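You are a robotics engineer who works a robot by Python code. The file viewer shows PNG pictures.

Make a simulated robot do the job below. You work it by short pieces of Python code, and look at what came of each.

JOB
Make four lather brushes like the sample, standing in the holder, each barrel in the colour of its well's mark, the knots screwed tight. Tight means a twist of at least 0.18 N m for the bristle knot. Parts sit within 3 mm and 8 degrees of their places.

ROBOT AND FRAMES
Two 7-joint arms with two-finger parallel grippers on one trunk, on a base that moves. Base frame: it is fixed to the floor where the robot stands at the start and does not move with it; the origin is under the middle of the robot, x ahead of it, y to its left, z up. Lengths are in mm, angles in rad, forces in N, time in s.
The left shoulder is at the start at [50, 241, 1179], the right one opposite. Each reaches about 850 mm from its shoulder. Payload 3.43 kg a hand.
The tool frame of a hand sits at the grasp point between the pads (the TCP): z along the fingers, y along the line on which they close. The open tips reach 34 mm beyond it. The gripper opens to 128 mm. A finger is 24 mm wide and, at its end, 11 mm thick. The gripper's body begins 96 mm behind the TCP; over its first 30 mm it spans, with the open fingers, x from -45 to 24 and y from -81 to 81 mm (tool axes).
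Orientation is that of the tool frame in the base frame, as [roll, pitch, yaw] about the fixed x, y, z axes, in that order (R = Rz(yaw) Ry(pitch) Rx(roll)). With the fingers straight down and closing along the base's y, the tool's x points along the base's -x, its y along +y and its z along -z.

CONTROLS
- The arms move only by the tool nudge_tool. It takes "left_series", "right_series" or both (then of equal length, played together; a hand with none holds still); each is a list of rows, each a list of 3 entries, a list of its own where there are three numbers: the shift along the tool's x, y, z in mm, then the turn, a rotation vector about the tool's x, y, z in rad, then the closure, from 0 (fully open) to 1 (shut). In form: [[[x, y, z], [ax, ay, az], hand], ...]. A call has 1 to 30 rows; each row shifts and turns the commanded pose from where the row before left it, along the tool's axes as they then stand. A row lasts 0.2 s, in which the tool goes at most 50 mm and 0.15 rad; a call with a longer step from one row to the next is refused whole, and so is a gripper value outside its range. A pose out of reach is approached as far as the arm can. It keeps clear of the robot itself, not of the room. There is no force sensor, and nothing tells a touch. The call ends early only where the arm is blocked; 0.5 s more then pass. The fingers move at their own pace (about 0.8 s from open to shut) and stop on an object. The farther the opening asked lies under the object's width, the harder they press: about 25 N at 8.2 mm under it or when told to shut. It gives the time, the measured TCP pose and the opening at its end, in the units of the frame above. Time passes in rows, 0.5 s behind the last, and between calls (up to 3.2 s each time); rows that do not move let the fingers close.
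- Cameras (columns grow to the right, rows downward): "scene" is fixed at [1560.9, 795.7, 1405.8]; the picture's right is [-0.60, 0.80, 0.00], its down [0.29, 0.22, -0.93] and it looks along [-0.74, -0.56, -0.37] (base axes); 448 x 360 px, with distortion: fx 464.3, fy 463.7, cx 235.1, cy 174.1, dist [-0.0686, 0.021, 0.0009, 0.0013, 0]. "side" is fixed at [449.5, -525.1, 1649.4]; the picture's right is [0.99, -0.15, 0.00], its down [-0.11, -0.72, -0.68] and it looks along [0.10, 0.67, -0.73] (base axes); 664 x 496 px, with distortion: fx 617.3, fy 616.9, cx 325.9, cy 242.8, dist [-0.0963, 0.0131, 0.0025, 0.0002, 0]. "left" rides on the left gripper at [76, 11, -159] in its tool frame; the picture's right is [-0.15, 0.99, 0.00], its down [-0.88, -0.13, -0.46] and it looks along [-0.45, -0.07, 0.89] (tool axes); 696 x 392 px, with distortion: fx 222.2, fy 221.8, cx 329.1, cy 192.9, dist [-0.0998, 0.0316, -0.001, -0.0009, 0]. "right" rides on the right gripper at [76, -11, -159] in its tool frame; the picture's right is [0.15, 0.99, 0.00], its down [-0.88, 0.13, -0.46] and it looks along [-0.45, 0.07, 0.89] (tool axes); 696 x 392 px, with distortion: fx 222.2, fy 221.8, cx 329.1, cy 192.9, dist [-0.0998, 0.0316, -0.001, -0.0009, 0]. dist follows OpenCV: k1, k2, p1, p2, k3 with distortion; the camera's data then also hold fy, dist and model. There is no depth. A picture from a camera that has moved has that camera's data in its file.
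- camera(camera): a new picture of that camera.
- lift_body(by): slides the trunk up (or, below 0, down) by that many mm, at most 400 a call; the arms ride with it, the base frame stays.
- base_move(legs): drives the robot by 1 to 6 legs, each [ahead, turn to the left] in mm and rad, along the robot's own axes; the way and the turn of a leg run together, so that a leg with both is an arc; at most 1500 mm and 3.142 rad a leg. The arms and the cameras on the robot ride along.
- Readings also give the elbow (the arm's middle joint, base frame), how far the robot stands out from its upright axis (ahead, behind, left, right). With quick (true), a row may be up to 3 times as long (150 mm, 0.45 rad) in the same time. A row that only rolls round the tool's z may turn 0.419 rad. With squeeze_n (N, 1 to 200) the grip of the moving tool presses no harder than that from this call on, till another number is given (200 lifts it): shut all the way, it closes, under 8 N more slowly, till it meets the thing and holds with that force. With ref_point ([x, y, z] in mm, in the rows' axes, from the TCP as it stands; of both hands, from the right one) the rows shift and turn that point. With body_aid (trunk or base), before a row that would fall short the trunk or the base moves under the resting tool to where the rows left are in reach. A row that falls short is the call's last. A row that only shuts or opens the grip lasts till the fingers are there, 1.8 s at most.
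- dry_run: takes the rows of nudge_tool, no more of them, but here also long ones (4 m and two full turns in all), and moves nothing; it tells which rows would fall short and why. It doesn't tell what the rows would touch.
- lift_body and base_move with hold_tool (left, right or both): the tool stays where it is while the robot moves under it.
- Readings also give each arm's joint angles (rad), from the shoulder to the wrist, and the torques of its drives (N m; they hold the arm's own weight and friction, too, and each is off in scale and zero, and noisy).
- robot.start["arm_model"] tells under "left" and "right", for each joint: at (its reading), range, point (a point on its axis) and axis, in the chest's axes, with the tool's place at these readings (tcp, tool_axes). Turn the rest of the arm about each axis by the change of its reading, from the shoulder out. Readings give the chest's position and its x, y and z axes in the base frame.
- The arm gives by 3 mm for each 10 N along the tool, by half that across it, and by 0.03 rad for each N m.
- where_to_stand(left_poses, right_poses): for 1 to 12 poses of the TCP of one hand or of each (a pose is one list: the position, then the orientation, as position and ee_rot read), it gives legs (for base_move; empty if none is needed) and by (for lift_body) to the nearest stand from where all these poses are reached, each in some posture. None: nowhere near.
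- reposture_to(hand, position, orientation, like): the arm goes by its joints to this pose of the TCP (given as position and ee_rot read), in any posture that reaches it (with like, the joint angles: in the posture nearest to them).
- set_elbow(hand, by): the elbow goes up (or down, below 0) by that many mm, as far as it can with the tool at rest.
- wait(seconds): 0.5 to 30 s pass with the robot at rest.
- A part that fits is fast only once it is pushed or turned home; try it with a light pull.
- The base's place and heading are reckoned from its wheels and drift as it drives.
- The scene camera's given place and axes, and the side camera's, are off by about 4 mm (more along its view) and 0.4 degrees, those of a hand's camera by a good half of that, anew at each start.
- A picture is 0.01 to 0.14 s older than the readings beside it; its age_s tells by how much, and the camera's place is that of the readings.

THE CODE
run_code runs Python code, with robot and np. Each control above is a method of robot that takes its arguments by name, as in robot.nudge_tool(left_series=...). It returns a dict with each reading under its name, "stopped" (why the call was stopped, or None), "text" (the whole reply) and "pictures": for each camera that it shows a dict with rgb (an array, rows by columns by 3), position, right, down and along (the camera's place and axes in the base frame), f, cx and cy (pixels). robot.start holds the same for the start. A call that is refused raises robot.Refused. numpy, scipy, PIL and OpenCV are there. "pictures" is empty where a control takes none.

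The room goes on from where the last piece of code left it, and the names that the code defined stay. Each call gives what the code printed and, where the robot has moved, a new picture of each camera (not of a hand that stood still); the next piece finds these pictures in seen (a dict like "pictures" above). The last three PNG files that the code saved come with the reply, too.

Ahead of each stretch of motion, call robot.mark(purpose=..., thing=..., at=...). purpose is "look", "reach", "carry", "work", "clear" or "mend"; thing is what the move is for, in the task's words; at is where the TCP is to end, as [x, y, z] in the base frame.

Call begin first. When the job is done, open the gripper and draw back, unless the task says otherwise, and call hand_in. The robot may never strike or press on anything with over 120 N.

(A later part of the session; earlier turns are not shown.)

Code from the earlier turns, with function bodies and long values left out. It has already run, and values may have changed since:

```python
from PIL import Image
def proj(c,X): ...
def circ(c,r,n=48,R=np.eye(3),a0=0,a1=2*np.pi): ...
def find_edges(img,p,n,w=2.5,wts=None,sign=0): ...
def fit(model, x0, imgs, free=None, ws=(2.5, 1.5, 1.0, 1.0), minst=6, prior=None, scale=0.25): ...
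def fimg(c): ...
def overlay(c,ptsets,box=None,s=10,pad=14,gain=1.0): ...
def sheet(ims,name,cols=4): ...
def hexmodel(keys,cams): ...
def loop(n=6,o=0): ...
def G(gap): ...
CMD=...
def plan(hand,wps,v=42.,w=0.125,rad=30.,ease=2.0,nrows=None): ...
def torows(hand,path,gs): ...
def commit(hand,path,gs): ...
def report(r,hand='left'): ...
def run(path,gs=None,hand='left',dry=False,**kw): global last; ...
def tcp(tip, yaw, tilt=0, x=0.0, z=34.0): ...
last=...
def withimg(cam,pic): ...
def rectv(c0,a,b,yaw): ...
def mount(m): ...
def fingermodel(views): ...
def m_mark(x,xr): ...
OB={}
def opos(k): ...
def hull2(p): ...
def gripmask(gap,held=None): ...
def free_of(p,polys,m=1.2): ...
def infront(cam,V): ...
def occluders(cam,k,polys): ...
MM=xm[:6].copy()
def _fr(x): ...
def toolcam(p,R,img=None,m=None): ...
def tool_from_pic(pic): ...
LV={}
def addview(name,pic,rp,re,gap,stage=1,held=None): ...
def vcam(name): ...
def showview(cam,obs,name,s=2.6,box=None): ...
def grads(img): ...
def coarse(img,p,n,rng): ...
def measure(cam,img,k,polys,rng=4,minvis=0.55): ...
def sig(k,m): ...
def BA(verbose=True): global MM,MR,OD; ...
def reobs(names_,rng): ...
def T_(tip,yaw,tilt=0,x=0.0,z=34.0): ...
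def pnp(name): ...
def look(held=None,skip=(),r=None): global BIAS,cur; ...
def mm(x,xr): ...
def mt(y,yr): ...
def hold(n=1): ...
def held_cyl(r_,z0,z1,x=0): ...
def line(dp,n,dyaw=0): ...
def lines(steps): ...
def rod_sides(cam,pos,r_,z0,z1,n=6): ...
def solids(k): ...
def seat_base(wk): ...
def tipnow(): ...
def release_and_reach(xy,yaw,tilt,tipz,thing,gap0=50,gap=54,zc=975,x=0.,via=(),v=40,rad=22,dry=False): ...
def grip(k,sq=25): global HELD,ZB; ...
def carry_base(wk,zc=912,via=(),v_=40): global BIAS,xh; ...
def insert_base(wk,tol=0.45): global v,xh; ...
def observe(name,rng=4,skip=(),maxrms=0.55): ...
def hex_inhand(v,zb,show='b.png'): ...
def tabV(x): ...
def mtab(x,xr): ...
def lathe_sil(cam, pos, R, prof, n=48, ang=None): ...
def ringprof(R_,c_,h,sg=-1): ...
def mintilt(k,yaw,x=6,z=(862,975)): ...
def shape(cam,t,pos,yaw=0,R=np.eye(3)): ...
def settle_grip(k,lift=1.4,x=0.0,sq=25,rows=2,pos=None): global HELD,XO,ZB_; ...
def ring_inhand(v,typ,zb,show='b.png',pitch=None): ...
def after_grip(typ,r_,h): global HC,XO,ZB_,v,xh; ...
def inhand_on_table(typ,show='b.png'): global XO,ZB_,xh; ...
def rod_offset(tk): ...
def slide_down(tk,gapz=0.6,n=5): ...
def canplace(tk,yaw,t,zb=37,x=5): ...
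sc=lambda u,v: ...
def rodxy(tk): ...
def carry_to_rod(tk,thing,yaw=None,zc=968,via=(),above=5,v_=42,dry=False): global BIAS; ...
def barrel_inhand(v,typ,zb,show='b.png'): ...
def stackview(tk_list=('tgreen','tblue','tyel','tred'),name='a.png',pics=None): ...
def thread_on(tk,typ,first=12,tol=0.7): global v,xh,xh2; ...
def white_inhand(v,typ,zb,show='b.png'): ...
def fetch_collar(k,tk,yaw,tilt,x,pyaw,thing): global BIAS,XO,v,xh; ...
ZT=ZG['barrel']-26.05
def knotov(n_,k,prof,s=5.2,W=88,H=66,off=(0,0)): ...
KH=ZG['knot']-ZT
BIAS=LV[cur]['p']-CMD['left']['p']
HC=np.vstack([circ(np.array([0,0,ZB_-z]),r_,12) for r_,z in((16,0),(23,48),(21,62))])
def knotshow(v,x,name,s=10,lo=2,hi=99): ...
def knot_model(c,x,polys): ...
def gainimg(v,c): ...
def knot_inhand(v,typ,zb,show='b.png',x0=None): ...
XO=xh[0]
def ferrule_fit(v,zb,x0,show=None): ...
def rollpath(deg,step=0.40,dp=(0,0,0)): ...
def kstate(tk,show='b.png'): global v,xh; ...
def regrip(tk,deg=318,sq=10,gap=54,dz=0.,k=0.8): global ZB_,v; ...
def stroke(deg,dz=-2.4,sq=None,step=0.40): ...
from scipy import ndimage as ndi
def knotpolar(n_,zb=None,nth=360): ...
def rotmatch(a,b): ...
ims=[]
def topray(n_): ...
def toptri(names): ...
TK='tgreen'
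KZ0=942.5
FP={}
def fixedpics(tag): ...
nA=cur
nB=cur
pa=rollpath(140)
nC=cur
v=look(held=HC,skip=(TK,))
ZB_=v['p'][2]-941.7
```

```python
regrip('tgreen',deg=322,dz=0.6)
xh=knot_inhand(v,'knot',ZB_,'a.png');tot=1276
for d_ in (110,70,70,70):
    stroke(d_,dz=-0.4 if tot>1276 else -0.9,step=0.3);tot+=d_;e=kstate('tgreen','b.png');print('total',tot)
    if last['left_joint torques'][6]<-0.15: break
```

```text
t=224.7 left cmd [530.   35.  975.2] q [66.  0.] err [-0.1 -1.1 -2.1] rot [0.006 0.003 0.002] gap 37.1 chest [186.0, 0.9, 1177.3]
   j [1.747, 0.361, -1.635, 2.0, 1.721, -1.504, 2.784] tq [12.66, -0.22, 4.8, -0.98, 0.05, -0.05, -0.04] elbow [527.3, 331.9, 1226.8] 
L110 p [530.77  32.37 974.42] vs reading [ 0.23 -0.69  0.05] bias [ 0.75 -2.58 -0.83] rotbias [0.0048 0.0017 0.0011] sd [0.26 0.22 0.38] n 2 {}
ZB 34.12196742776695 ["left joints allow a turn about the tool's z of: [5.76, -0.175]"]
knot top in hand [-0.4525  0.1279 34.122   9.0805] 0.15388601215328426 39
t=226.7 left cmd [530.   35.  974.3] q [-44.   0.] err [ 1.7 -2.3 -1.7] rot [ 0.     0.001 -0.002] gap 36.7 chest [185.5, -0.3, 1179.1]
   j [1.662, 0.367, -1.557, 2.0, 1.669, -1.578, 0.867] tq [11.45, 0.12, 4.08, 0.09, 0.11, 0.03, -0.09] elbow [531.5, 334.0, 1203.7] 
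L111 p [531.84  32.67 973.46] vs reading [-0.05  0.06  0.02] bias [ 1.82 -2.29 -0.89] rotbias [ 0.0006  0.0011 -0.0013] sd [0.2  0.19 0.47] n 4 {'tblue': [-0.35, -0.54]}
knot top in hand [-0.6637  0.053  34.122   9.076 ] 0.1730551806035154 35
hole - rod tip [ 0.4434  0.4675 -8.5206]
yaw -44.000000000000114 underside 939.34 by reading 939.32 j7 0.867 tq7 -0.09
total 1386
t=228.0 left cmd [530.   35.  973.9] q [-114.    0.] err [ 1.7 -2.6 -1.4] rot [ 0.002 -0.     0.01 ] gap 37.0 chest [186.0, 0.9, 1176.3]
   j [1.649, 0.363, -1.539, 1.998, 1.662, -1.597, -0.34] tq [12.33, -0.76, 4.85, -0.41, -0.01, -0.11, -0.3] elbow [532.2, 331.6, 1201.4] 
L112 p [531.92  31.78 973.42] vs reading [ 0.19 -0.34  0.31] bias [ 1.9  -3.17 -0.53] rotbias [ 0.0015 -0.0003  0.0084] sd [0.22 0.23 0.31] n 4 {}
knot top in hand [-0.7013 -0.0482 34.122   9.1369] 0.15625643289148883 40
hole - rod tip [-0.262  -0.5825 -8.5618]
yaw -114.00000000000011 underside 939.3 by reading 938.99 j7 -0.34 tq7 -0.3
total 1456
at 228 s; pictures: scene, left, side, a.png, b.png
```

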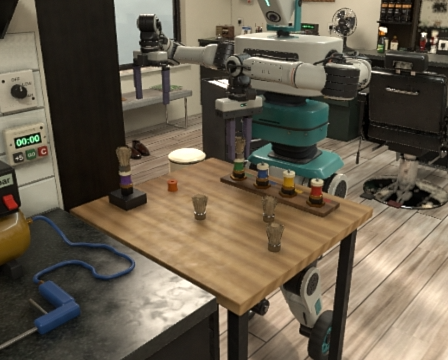

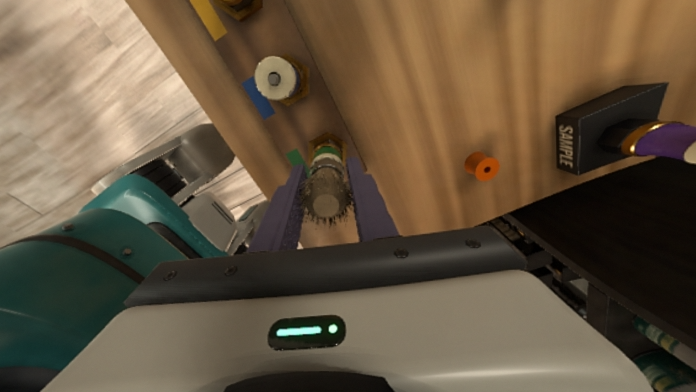

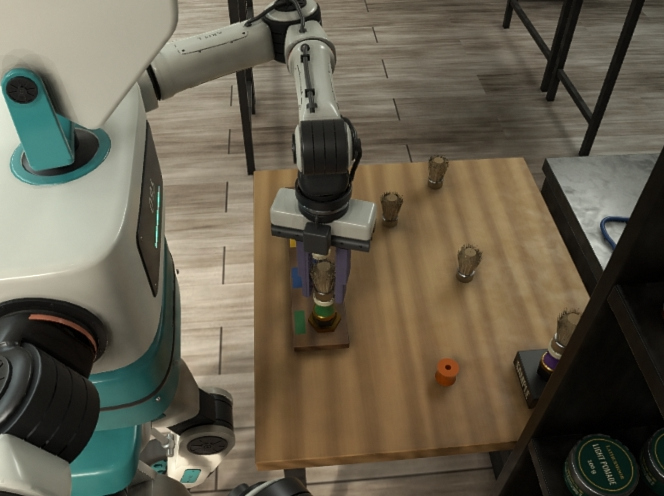

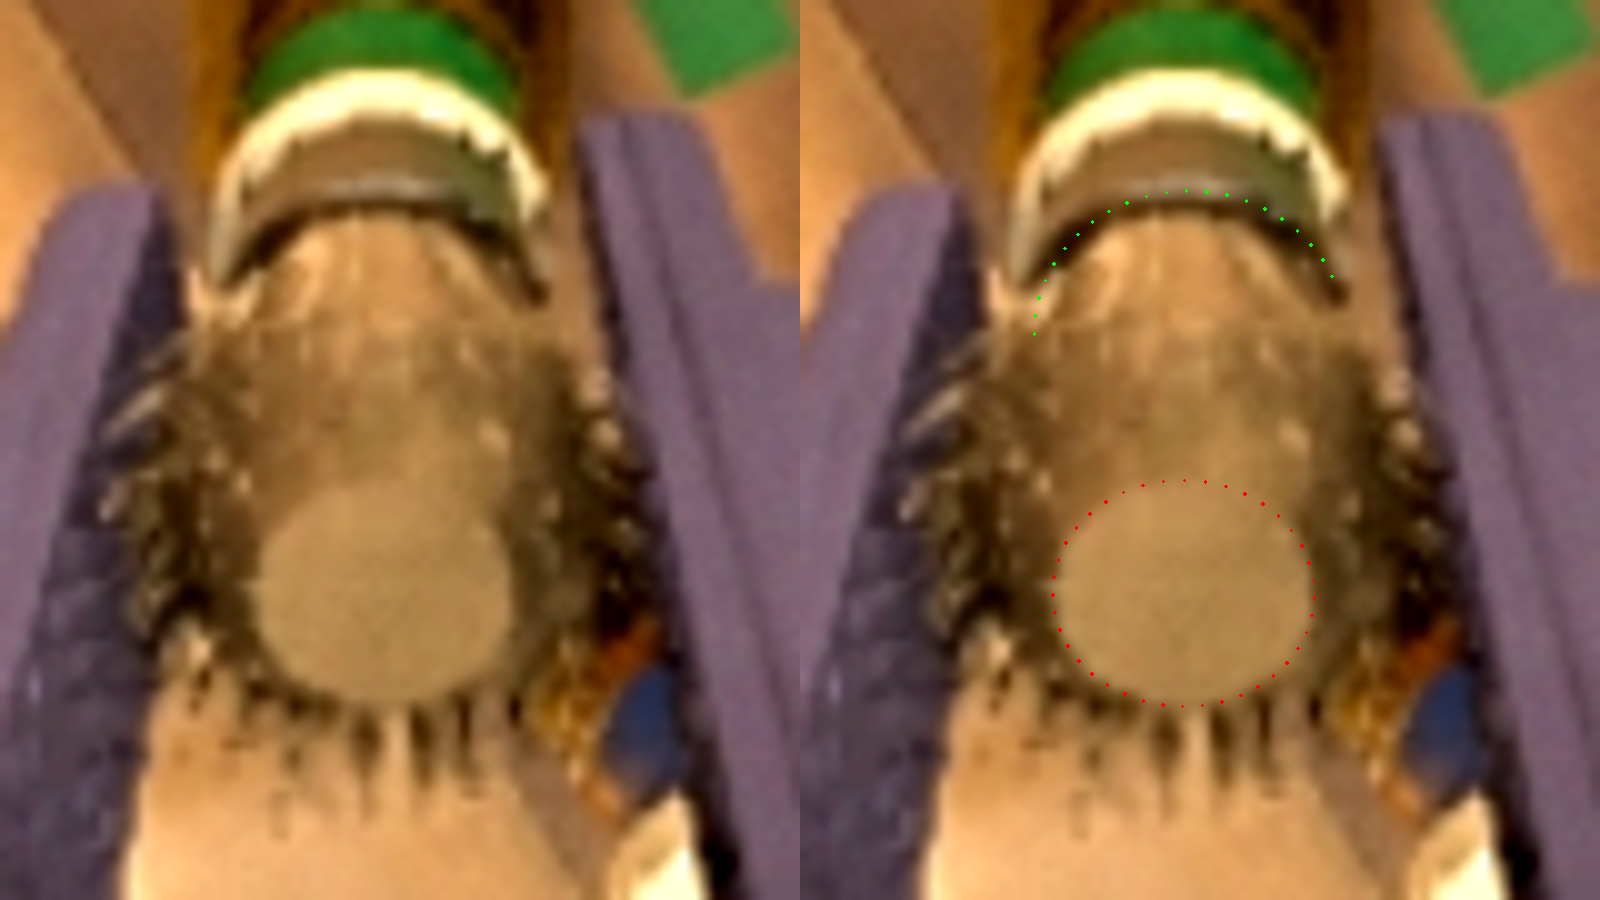

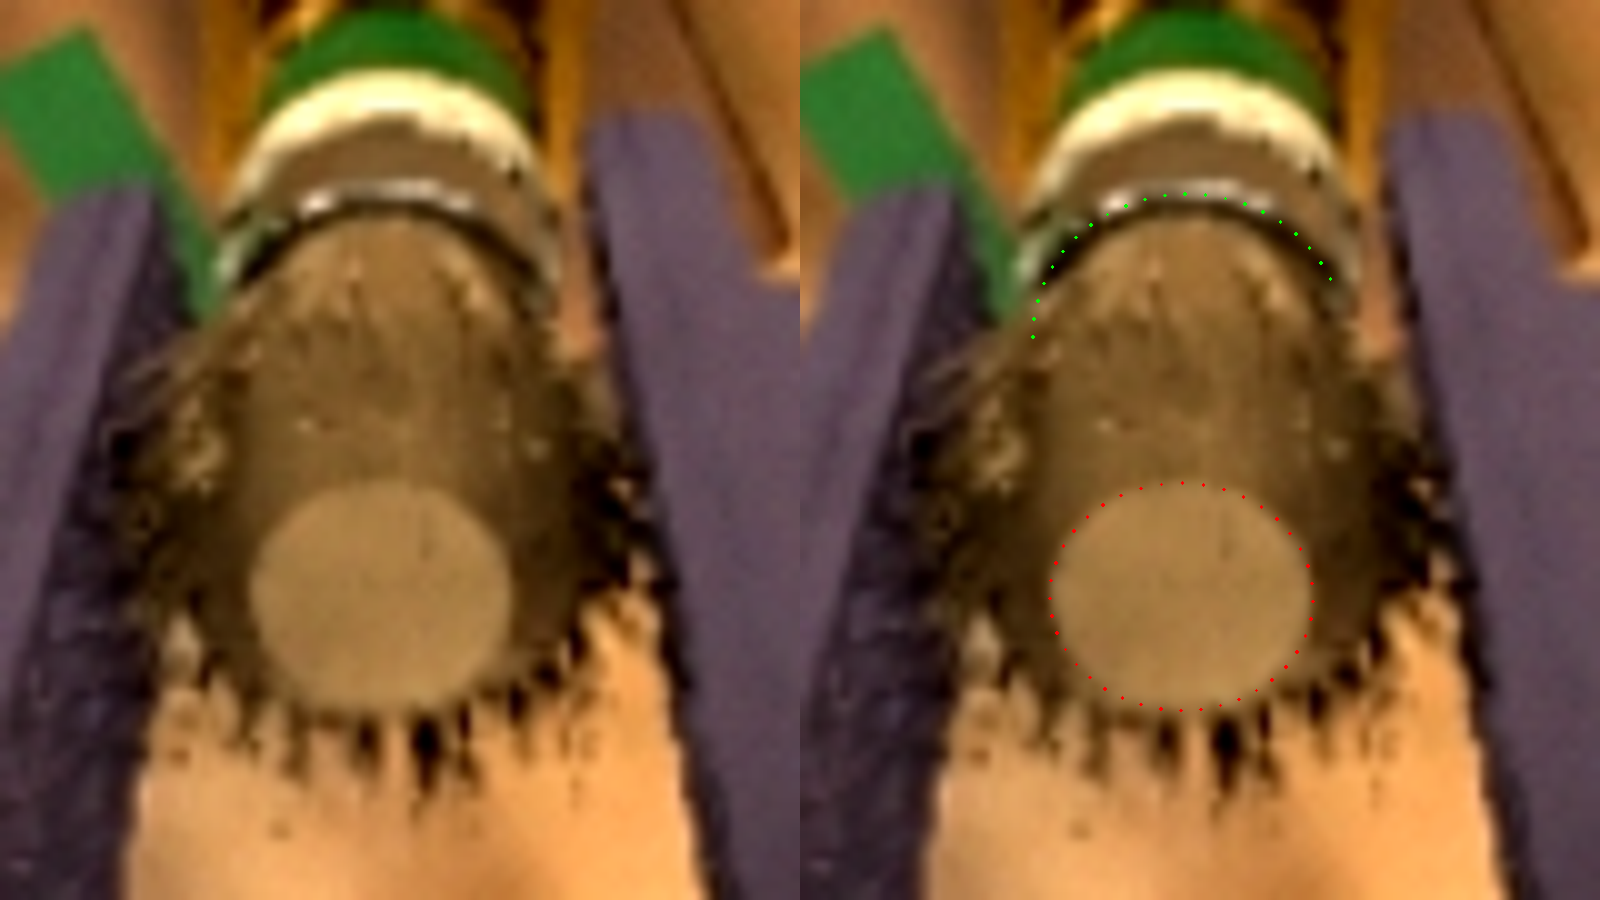

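```python
stroke(8,dz=0);e=kstate('tgreen','b.png')
r_=robot.wait(seconds=0.5);print(r_['left_joint torques'],r_['left_joint angles'])
print(rotmatch('L112',cur),rotmatch('L111','L112'))
```

```text
t=228.5 left cmd [530.   35.  973.9] q [-122.    0.] err [ 1.8 -2.5 -1.5] rot [0.003 0.    0.009] gap 37.5 chest [186.0, 0.8, 1176.3]
   j [1.642, 0.363, -1.532, 1.998, 1.658, -1.604, -0.48] tq [12.3, -0.42, 5.13, -0.21, -0.05, -0.08, -0.35] elbow [531.3, 333.6, 1198.7] 
L113 p [531.98  31.97 973.43] vs reading [-0.32 -0.18  0.05] bias [ 1.96 -2.99 -0.52] rotbias [0.0025 0.0003 0.0094] sd [0.2  0.22 0.26] n 4 {}
knot top in hand [-0.857  -0.0313 34.122   9.0617] 0.1739668567188676 39
hole - rod tip [-0.377  -0.4529 -8.5512]
yaw -122.00000000000011 underside 939.31 by reading 939.25 j7 -0.48 tq7 -0.35
[12.86, -0.79, 4.98, -0.17, 0.01, 0.04, -0.23] [1.642, 0.363, -1.532, 1.998, 1.658, -1.604, -0.48]
[(3, np.float64(0.33)), (-32, np.float64(0.19)), (-6, np.float64(0.12))] [(0, np.float64(0.38)), (-13, np.float64(0.21)), (23, np.float64(0.13))]
at 229 s; pictures: scene, left, side, b.png
```

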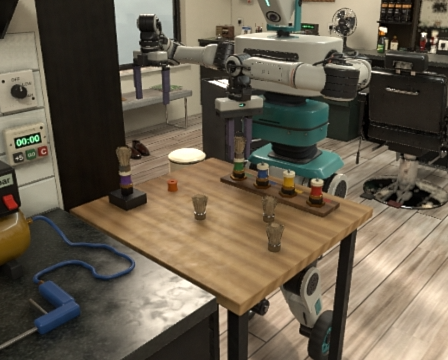

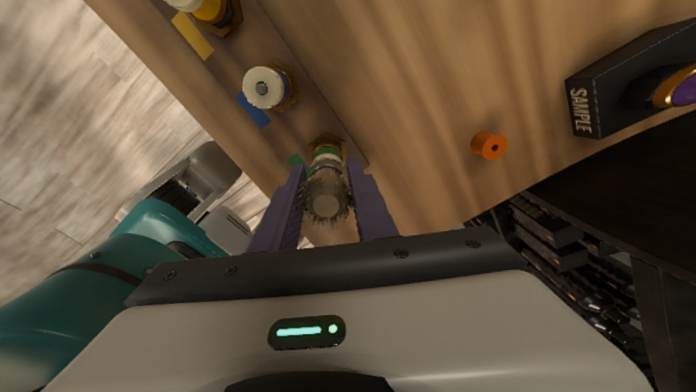

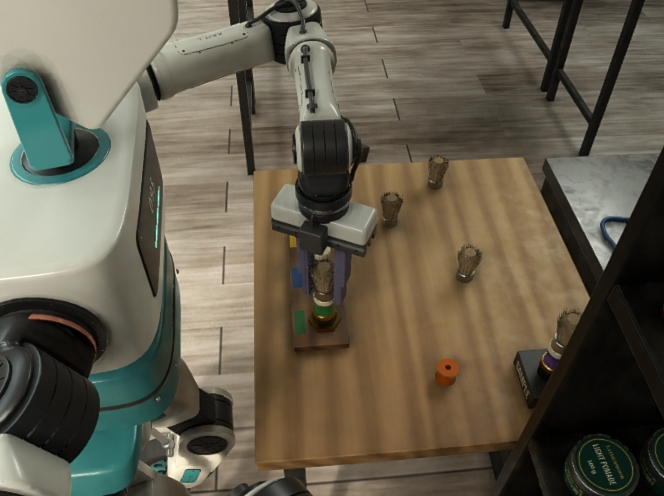

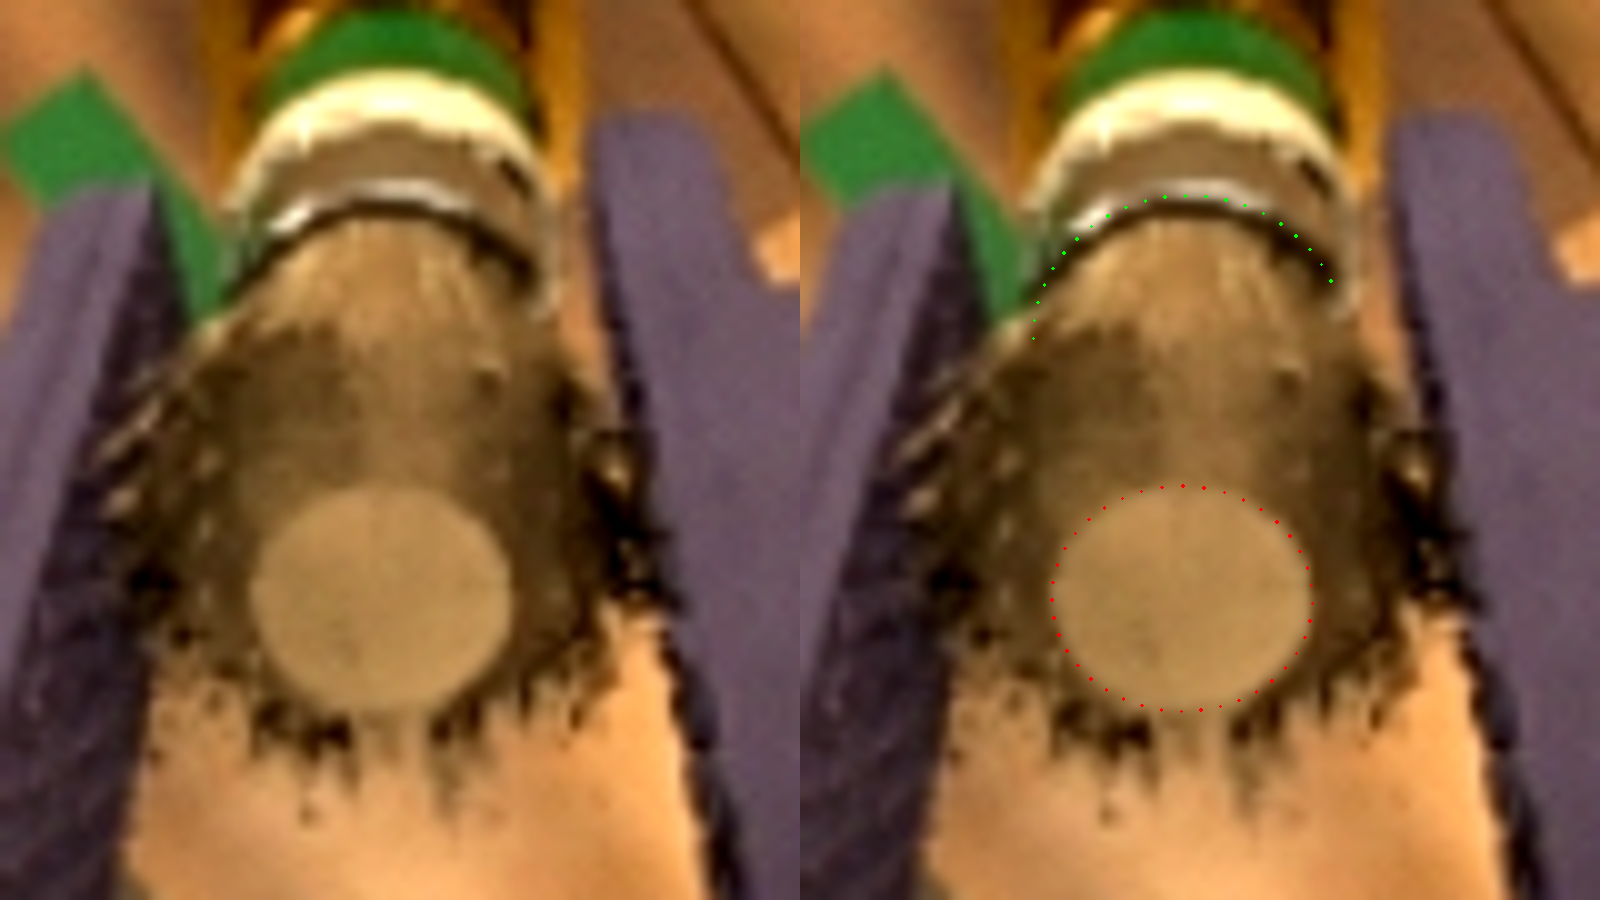

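```python
pa=hold(2)+line((0,0,0),2,-12)
run(pa,1.0,squeeze_n=13);e=kstate('tgreen','b.png')
print(rotmatch('L113',cur));print({k:v['res'][k] for k in v['res']})
```

```text
t=230.1 left cmd [530.   35.  973.9] q [-134.    0.] err [ 1.9 -2.5 -1.5] rot [0.003 0.002 0.008] gap 37.8 chest [186.0, 0.8, 1176.3]
   j [1.634, 0.363, -1.524, 1.997, 1.653, -1.613, -0.693] tq [12.54, -0.74, 5.14, -0.2, -0.06, -0.11, -0.32] elbow [531.2, 333.9, 1195.8] 
L114 p [532.09  32.   973.5 ] vs reading [-0.   -0.1   0.27] bias [ 2.07 -2.96 -0.45] rotbias [0.0024 0.0019 0.0063] sd [0.2  0.23 0.27] n 5 {'tblue': [0.01, 0.53], 'tyel': [-0.55, -0.73]}
knot top in hand [-1.1128 -0.1454 34.122   9.214 ] 0.23795858884357313 39
hole - rod tip [-0.7219 -0.4178 -8.4835]
yaw -134.0000000000001 underside 939.37 by reading 939.11 j7 -0.693 tq7 -0.32
[(32, np.float64(0.11)), (-38, np.float64(0.09)), (-149, np.float64(0.08))]
{'mblue': [0.08, -0.12], 'myel': [0.12, -0.02], 'orange': [-0.01, 0.09], 'tblue': [0.01, 0.53], 'tyel': [-0.55, -0.73]}
at 230 s; pictures: scene, left, side, b.png
```

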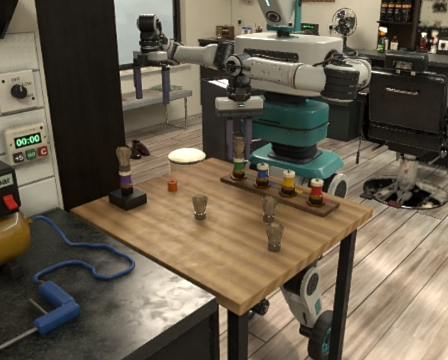

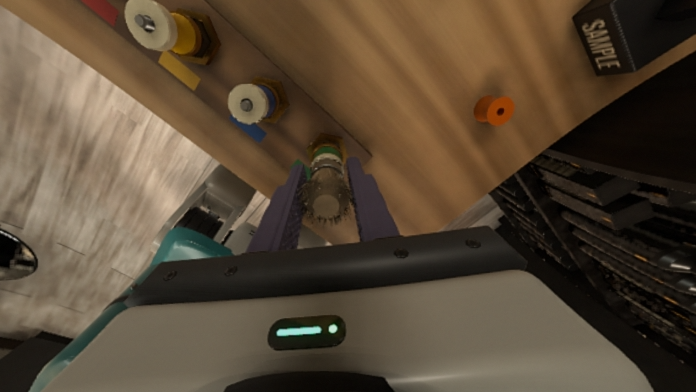

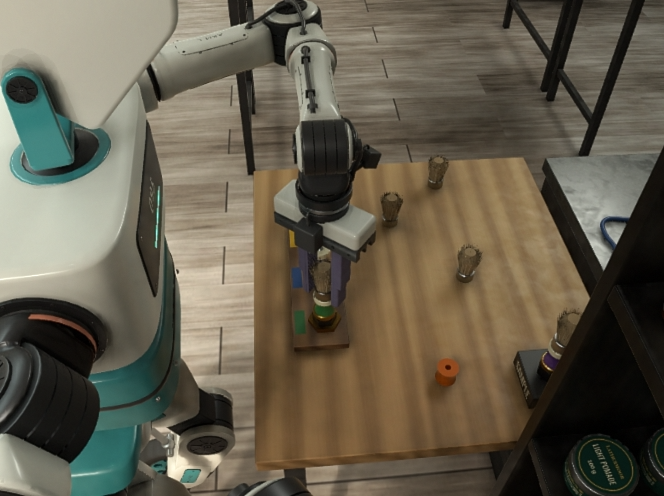

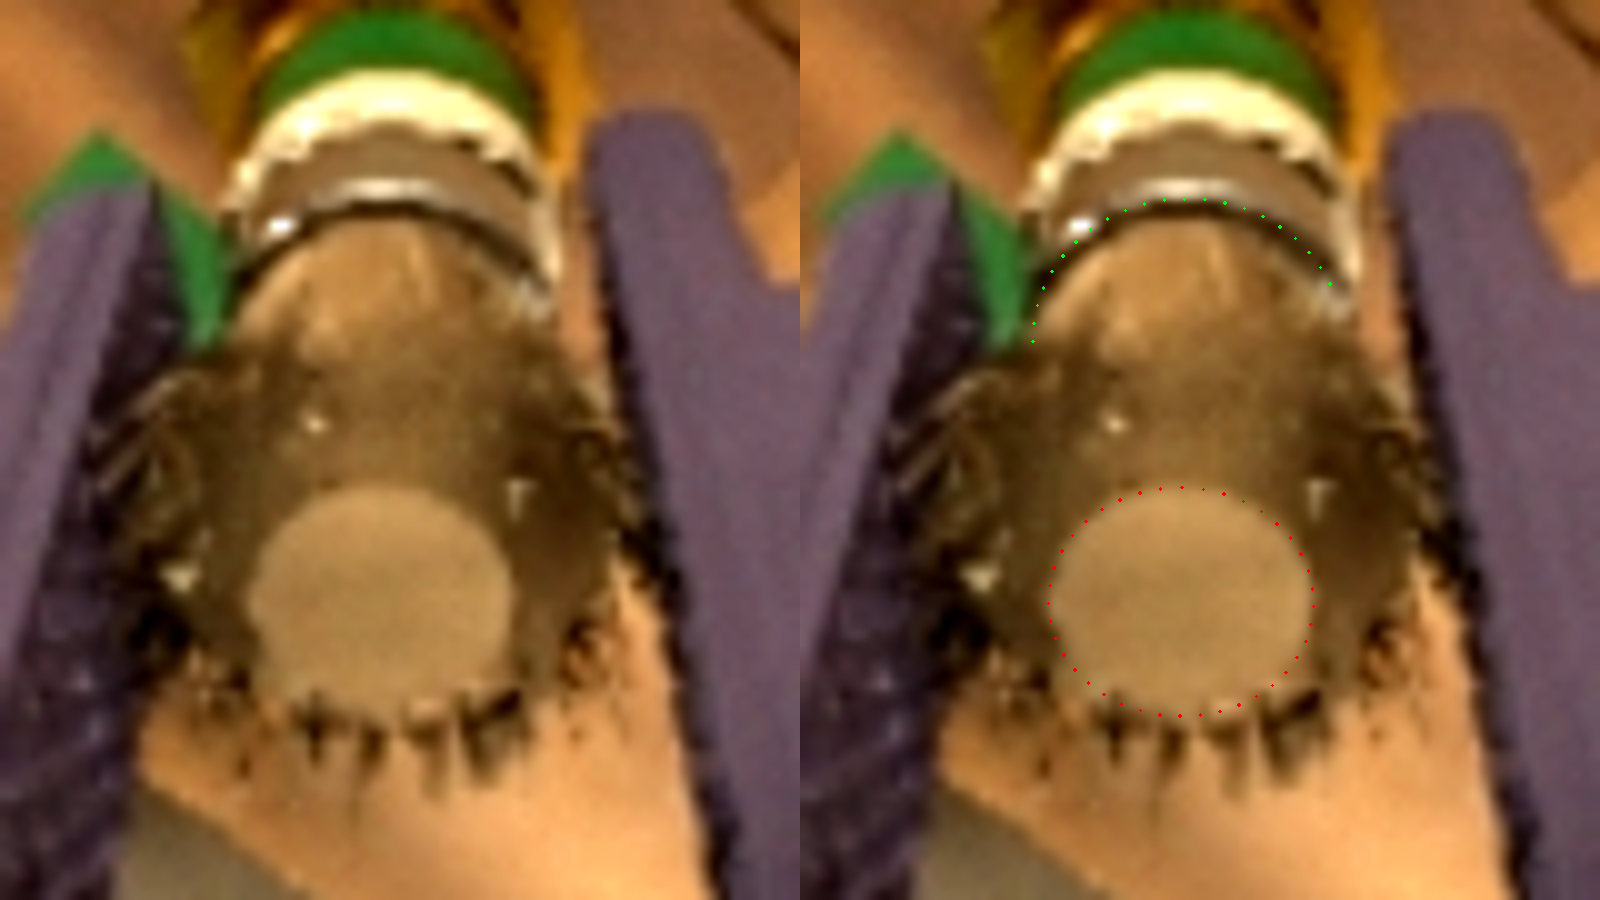

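```python
OB['tgreen']['knot']=True;OB['tgreen']['on']=False
def reach_knot(k,yaw,thing,z2=992,dry=False):
    global BIAS,v
    c=CMD['left'];t0=tipnow();q=c['q'];xy=OB[k]['xy'];B0=BIAS.copy()
    w1=T_([t0[0],t0[1],1021],q[0]+0.25*(yaw-q[0]),0);BIAS=np.array([0.8,-2.2,0.2])
    pa=plan('left',[w1,T_([*xy,z2],yaw-0.12*(yaw-q[0]),0),T_([*xy,ZT+14],yaw,0)],v=42,w=0.28,rad=[20,45])
    d=run(pa,G(62),dry=True);print(len(pa),d)
    if dry or not d.startswith('every'): BIAS=B0;return pa
    robot.mark(purpose='clear',thing='the finished brush',at=[float(a) for a in c['p']+B0]);run(hold(1),G(62))
    robot.mark(purpose='reach',thing=thing,at=[float(a) for a in pa[-1][0]+BIAS]);run(pa,G(62))
    v=look();c=gainimg(v,mount(MM));b=v['R'].T@(np.r_[xy,ZT]-v['p']);polys=gripmask(v['gap'])
    x,inf=fit(lambda x,xr:knot_model(c,x,polys),[*b,0,0,9.1],{'i':fimg(c)},free=[0,1],ws=(2.5,1.5,1),minst=3)
    w=(v['p']+v['R']@x[:3])[:2];print('knot in tool',x[:3],'map',b,'rms',inf['rms'],inf['n'],'world',w);knotshow(v,x,'a.png')
    return w
pa=reach_knot('knot3',76,'bristle knot for the blue brush',dry=True)
for p,R,q in pa: print(np.round(p+BIAS-[0,0,34],0),round(q[0]))
```

```text
16 every row is in reach
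[532.  32. 946.] -130
[532.  32. 965.] -118
[532.  32. 990.] -102
[ 535.   33. 1012.] -86
[ 554.   38. 1018.] -70
[ 584.   45. 1015.] -54
[ 615.   52. 1011.] -37
[ 645.   60. 1008.] -21
[ 675.   67. 1004.] -5
[ 705.   75. 1000.] 11
[735.  82. 997.] 27
[762.  89. 987.] 43
[779.  93. 956.] 58
[780.  94. 914.] 67
[780.  94. 883.] 74
[780.  94. 873.] 76
at 230 s; pictures: scene, side
```

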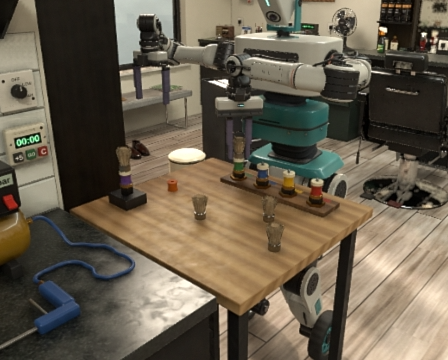

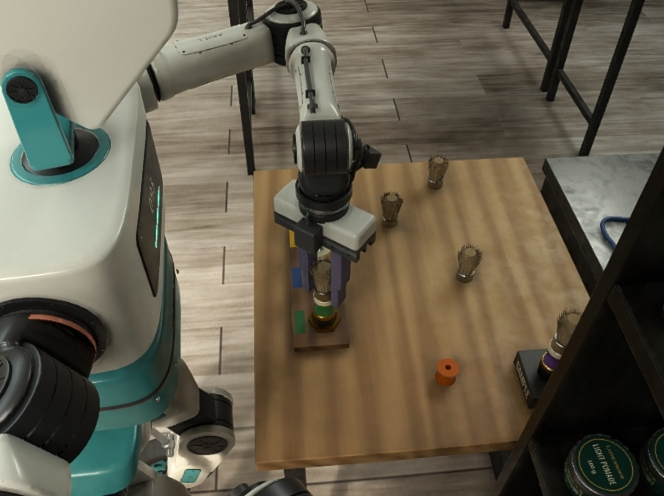

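```python
w=reach_knot('knot3',76,'bristle knot for the blue brush')
```

```text
16 every row is in reach
t=230.8 left cmd [530.   35.  973.9] q [-134.    0.] err [ 1.9 -2.5 -1.5] rot [ 0.003 -0.     0.001] gap 61.5 chest [186.0, 0.8, 1176.3]
   j [1.632, 0.363, -1.524, 1.997, 1.653, -1.613, -0.698] tq [12.66, -0.26, 4.89, -0.42, 0.02, -0.05, -0.03] elbow [531.2, 333.9, 1195.8] 
Traceback (most recent call last):
  File "code101", line 1, in <module>
    w=reach_knot('knot3',76,'bristle knot for the blue brush')
  File "code100", line 10, in reach_knot
    robot.mark(purpose='reach',thing=thing,at=[float(a) for a in pa[-1][0]+BIAS]);run(pa,G(62))
                                                                                  ~~~^^^^^^^^^^
  File "code12", line 54, in run
    r=robot.nudge_tool(**{hand+'_series':rows},**kw); last=r
Refused: row 2 steps farther than a row can; nothing moved
at 231 s; pictures: scene, left, side
```

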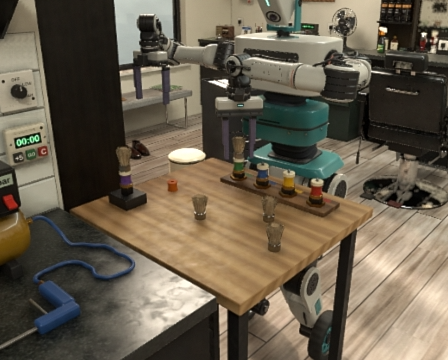

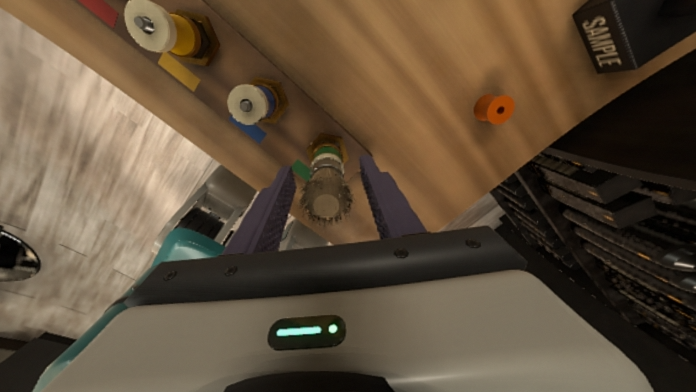

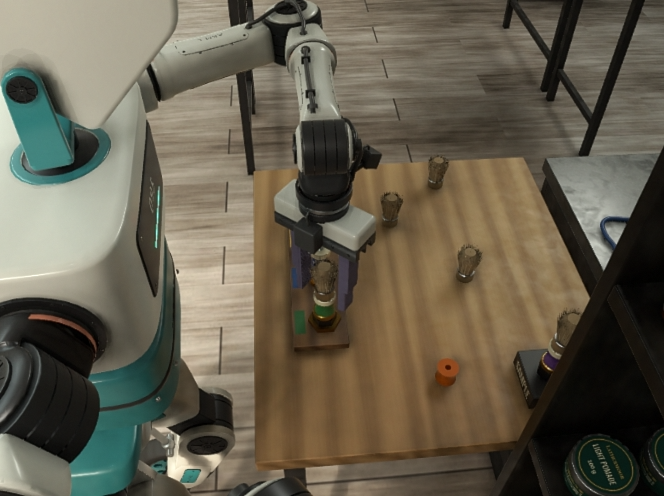

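```python
def reach_knot(k,yaw,thing,z2=992,dry=False,release=True):
    global BIAS,v
    c=CMD['left'];t0=tipnow();q=c['q'];xy=OB[k]['xy'];B0=BIAS.copy()
    w1=T_([t0[0],t0[1],1021],q[0]+0.22*(yaw-q[0]),0);BIAS=np.array([0.8,-2.2,0.2])
    pa=plan('left',[w1,T_([*xy,z2],yaw-0.2*(yaw-q[0]),0),T_([*xy,ZT+14],yaw,0)],v=42,w=0.14,rad=[20,45])
    d=run(pa,G(62),dry=True);print(len(pa),d)
    if dry or not d.startswith('every'): BIAS=B0;return pa
    if release:
        robot.mark(purpose='clear',thing='the finished brush',at=[float(a) for a in c['p']+B0]);run(hold(1),G(62))
    robot.mark(purpose='reach',thing=thing,at=[float(a) for a in pa[-1][0]+BIAS]);run(pa,G(62))
    v=look();c=gainimg(v,mount(MM));b=v['R'].T@(np.r_[xy,ZT]-v['p']);polys=gripmask(v['gap'])
    x,inf=fit(lambda x,xr:knot_model(c,x,polys),[*b,0,0,9.1],{'i':fimg(c)},free=[0,1],ws=(2.5,1.5,1),minst=3)
    w=(v['p']+v['R']@x[:3])[:2];print('knot in tool',x[:3],'map',b,'rms',inf['rms'],inf['n'],'world',w);knotshow(v,x,'a.png')
    return w
BIAS=np.array([2.07,-2.96,-0.45])
w=reach_knot('knot3',-4,'bristle knot for the blue brush',release=False)
```

```text
19 every row is in reach
t=235.1 left cmd [777.6  96.5 907.6] q [-4.  0.] err [-0.2 -1.4  0.6] rot [0.001 0.002 0.007] gap 61.5 chest [185.9, 0.8, 1176.4]
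   j [1.56, 0.194, -1.682, 0.934, 1.632, -1.477, 0.675] tq [17.44, 0.38, 3.9, 0.03, -0.06, 0.06, -0.03] elbow [545.0, 279.5, 1168.2] 
L115 p [777.58  95.1  908.01] vs reading [-0.95  0.2  -0.16] bias [-0.07 -1.41  0.37] rotbias [0.0012 0.0018 0.006 ] sd [0.25 0.5  0.47] n 1 {}
knot in tool [-0.9087 -0.4276 48.1712] map [-1.0087 -0.7823 48.1712] rms 0.14988126331890594 40 world [778.3706  94.673 ]
at 235 s; pictures: scene, left, side, a.png
```

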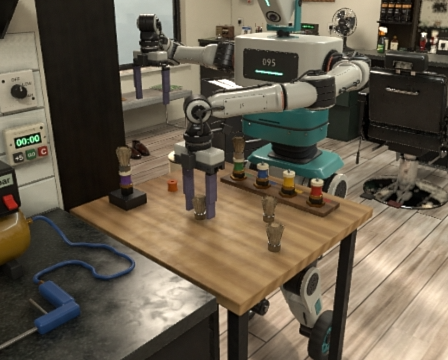

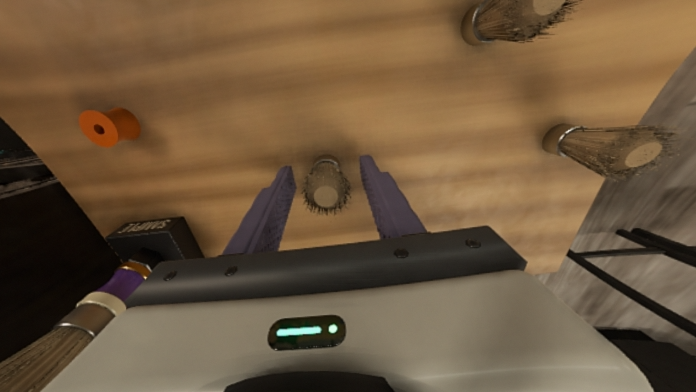

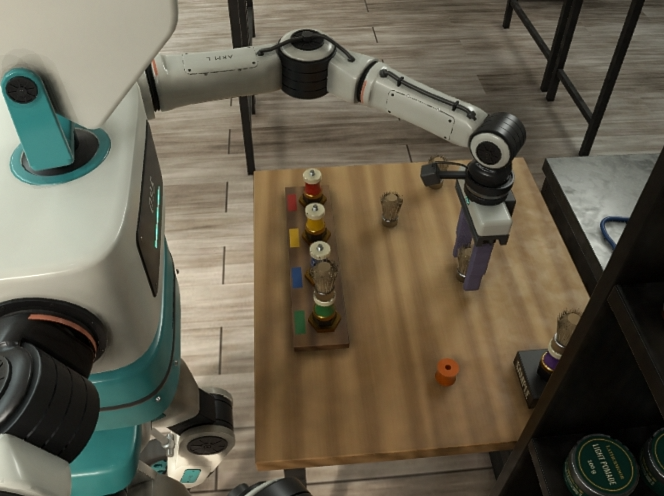

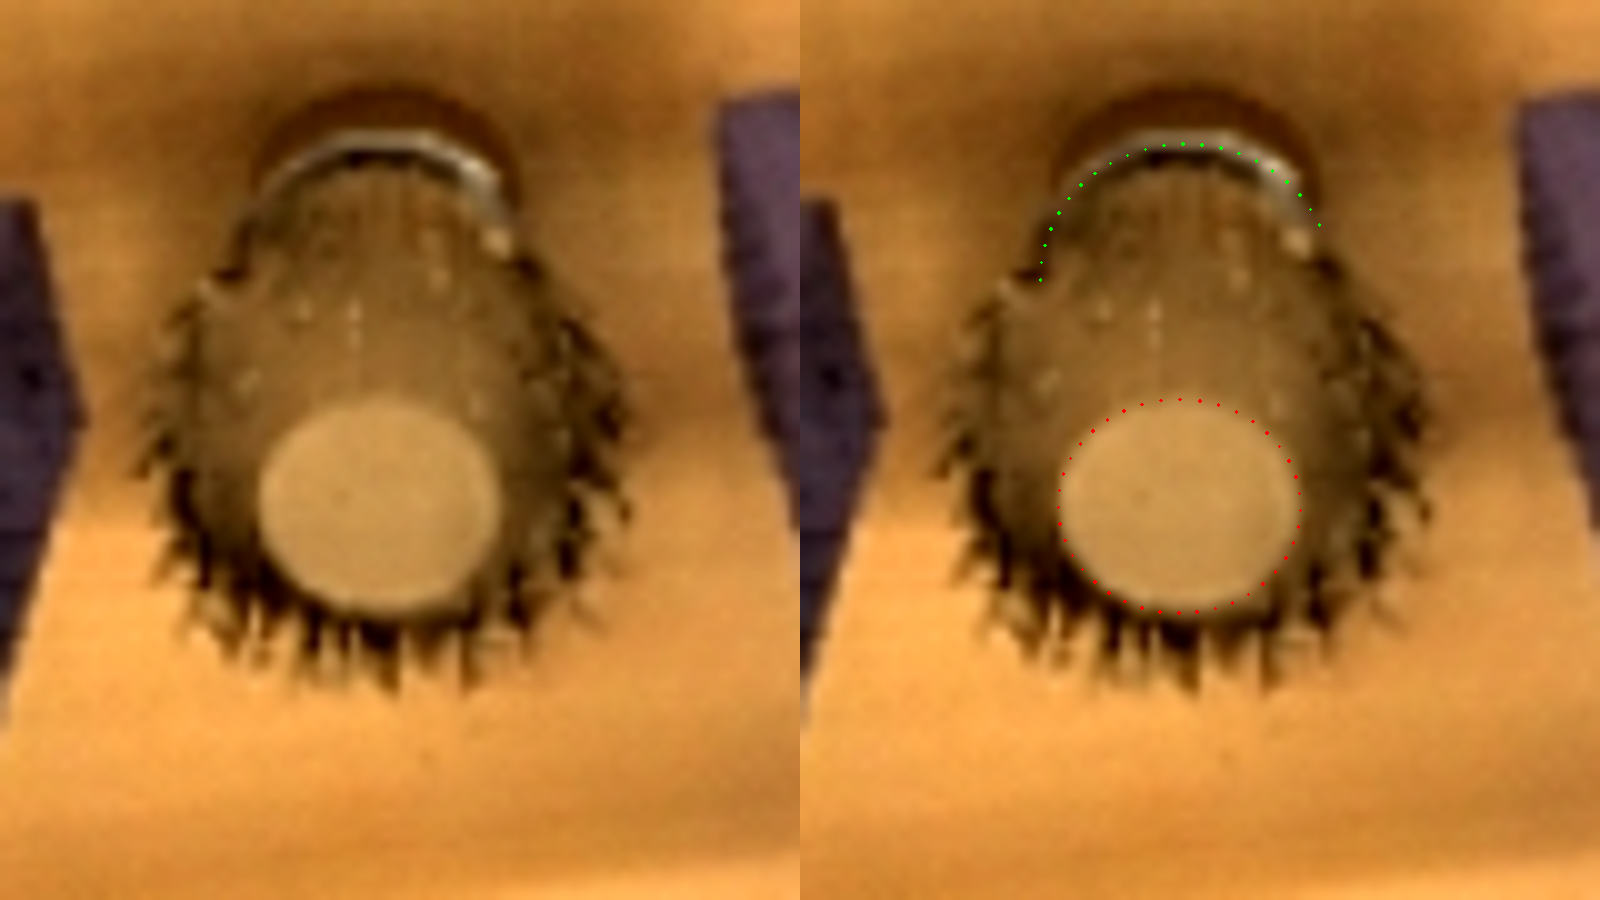

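```python
def grip_and_carry(k,w,tk,colour,yaw):
    global HC,ZB_,XO,xh,v,TK
    TK=tk
    settle_grip(k,lift=4.6,x=0.0,sq=18,pos=0.5*(w+OB[k]['xy']))
    assert 35<last['left_finger_gap']<39.5
    HC=np.vstack([circ(np.array([0,0,ZB_-z]),r_,12) for r_,z in((16,0),(23,48),(21,62))])
    v=look(held=HC);ZB_=v['p'][2]-ZT;XO=0.
    xh=knot_inhand(v,'knot',ZB_,'c.png');XO=xh[0];x_0=xh.copy()
    assert abs(XO)<3 and abs(xh[1])<0.8
    assert carry_to_rod(tk,'bristle knot onto the %s brush'%colour,yaw=yaw,zc=966,above=3.5) is not None
    v=look(held=HC,skip=(tk,));xh=knot_inhand(v,'knot',ZB_,'b.png');xf=ferrule_fit(v,ZB_,xh,'c.png')
    e=rod_offset(tk);print('rod',rodxy(tk),[l for l in last['text'].split('\n') if 'allow' in l])
    showview(vcam(cur),v['obs'],'a.png');return e
e=grip_and_carry('knot3',w,'tblue','blue',76)
```

```text
settle [ 0.892  -0.6476 -9.5739]
t=238.1 left cmd [778.5  95.9 898.1] q [-4.  0.] err [ 1.7 -2.5  0. ] rot [-0.     0.002  0.005] gap 37.4 chest [186.0, 0.8, 1176.4]
   j [1.543, 0.185, -1.684, 0.918, 1.623, -1.463, 0.668] tq [17.77, 0.02, 3.75, -0.26, 0.02, -0.05, -0.02] elbow [545.0, 277.8, 1165.3] 
expected underside in tool [-0.0088 -0.0051 38.6   ]
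L116 p [778.77  93.66 897.94] vs reading [-1.05  0.1  -0.35] bias [ 0.23 -2.21 -0.12] rotbias [-0.0006  0.0019  0.0048] sd [0.23 0.38 0.3 ] n 2 {}
knot top in hand [ 0.5364 -0.0447 38.1039  9.0778] 0.13295882274637133 36
16 every row is in reach
t=241.8 left cmd [539.1 122.8 989.2] q [76.  0.] err [ 1.5 -2.7 -0.1] rot [-0.001  0.005 -0.001] gap 37.4 chest [184.7, 0.1, 1181.0]
   j [1.792, 0.663, -1.653, 2.126, 1.754, -1.525, 2.779] tq [11.94, 0.01, 4.89, -0.99, 0.0, 0.08, -0.07] elbow [488.9, 414.0, 1234.8] 
L117 p [540.58 120.11 989.54] vs reading [-0.49  0.34  0.33] bias [ 1.48 -2.69  0.38] rotbias [-0.001   0.0041 -0.0016] sd [0.22 0.21 0.33] n 3 {}
knot top in hand [ 0.4385 -0.0577 38.1039  9.1291] 0.13212299972269537 36
ferrule foot in hand [ 1.3768 -0.0041] 0.15429126758541853 22
hole - rod tip [ 1.5016 -2.1428  3.5768]
rod [538.8675 121.7758] ["left joints allow a turn about the tool's z of: [5.76, -0.175]"]
at 242 s; pictures: scene, left, side, b.png, c.png, a.png
```

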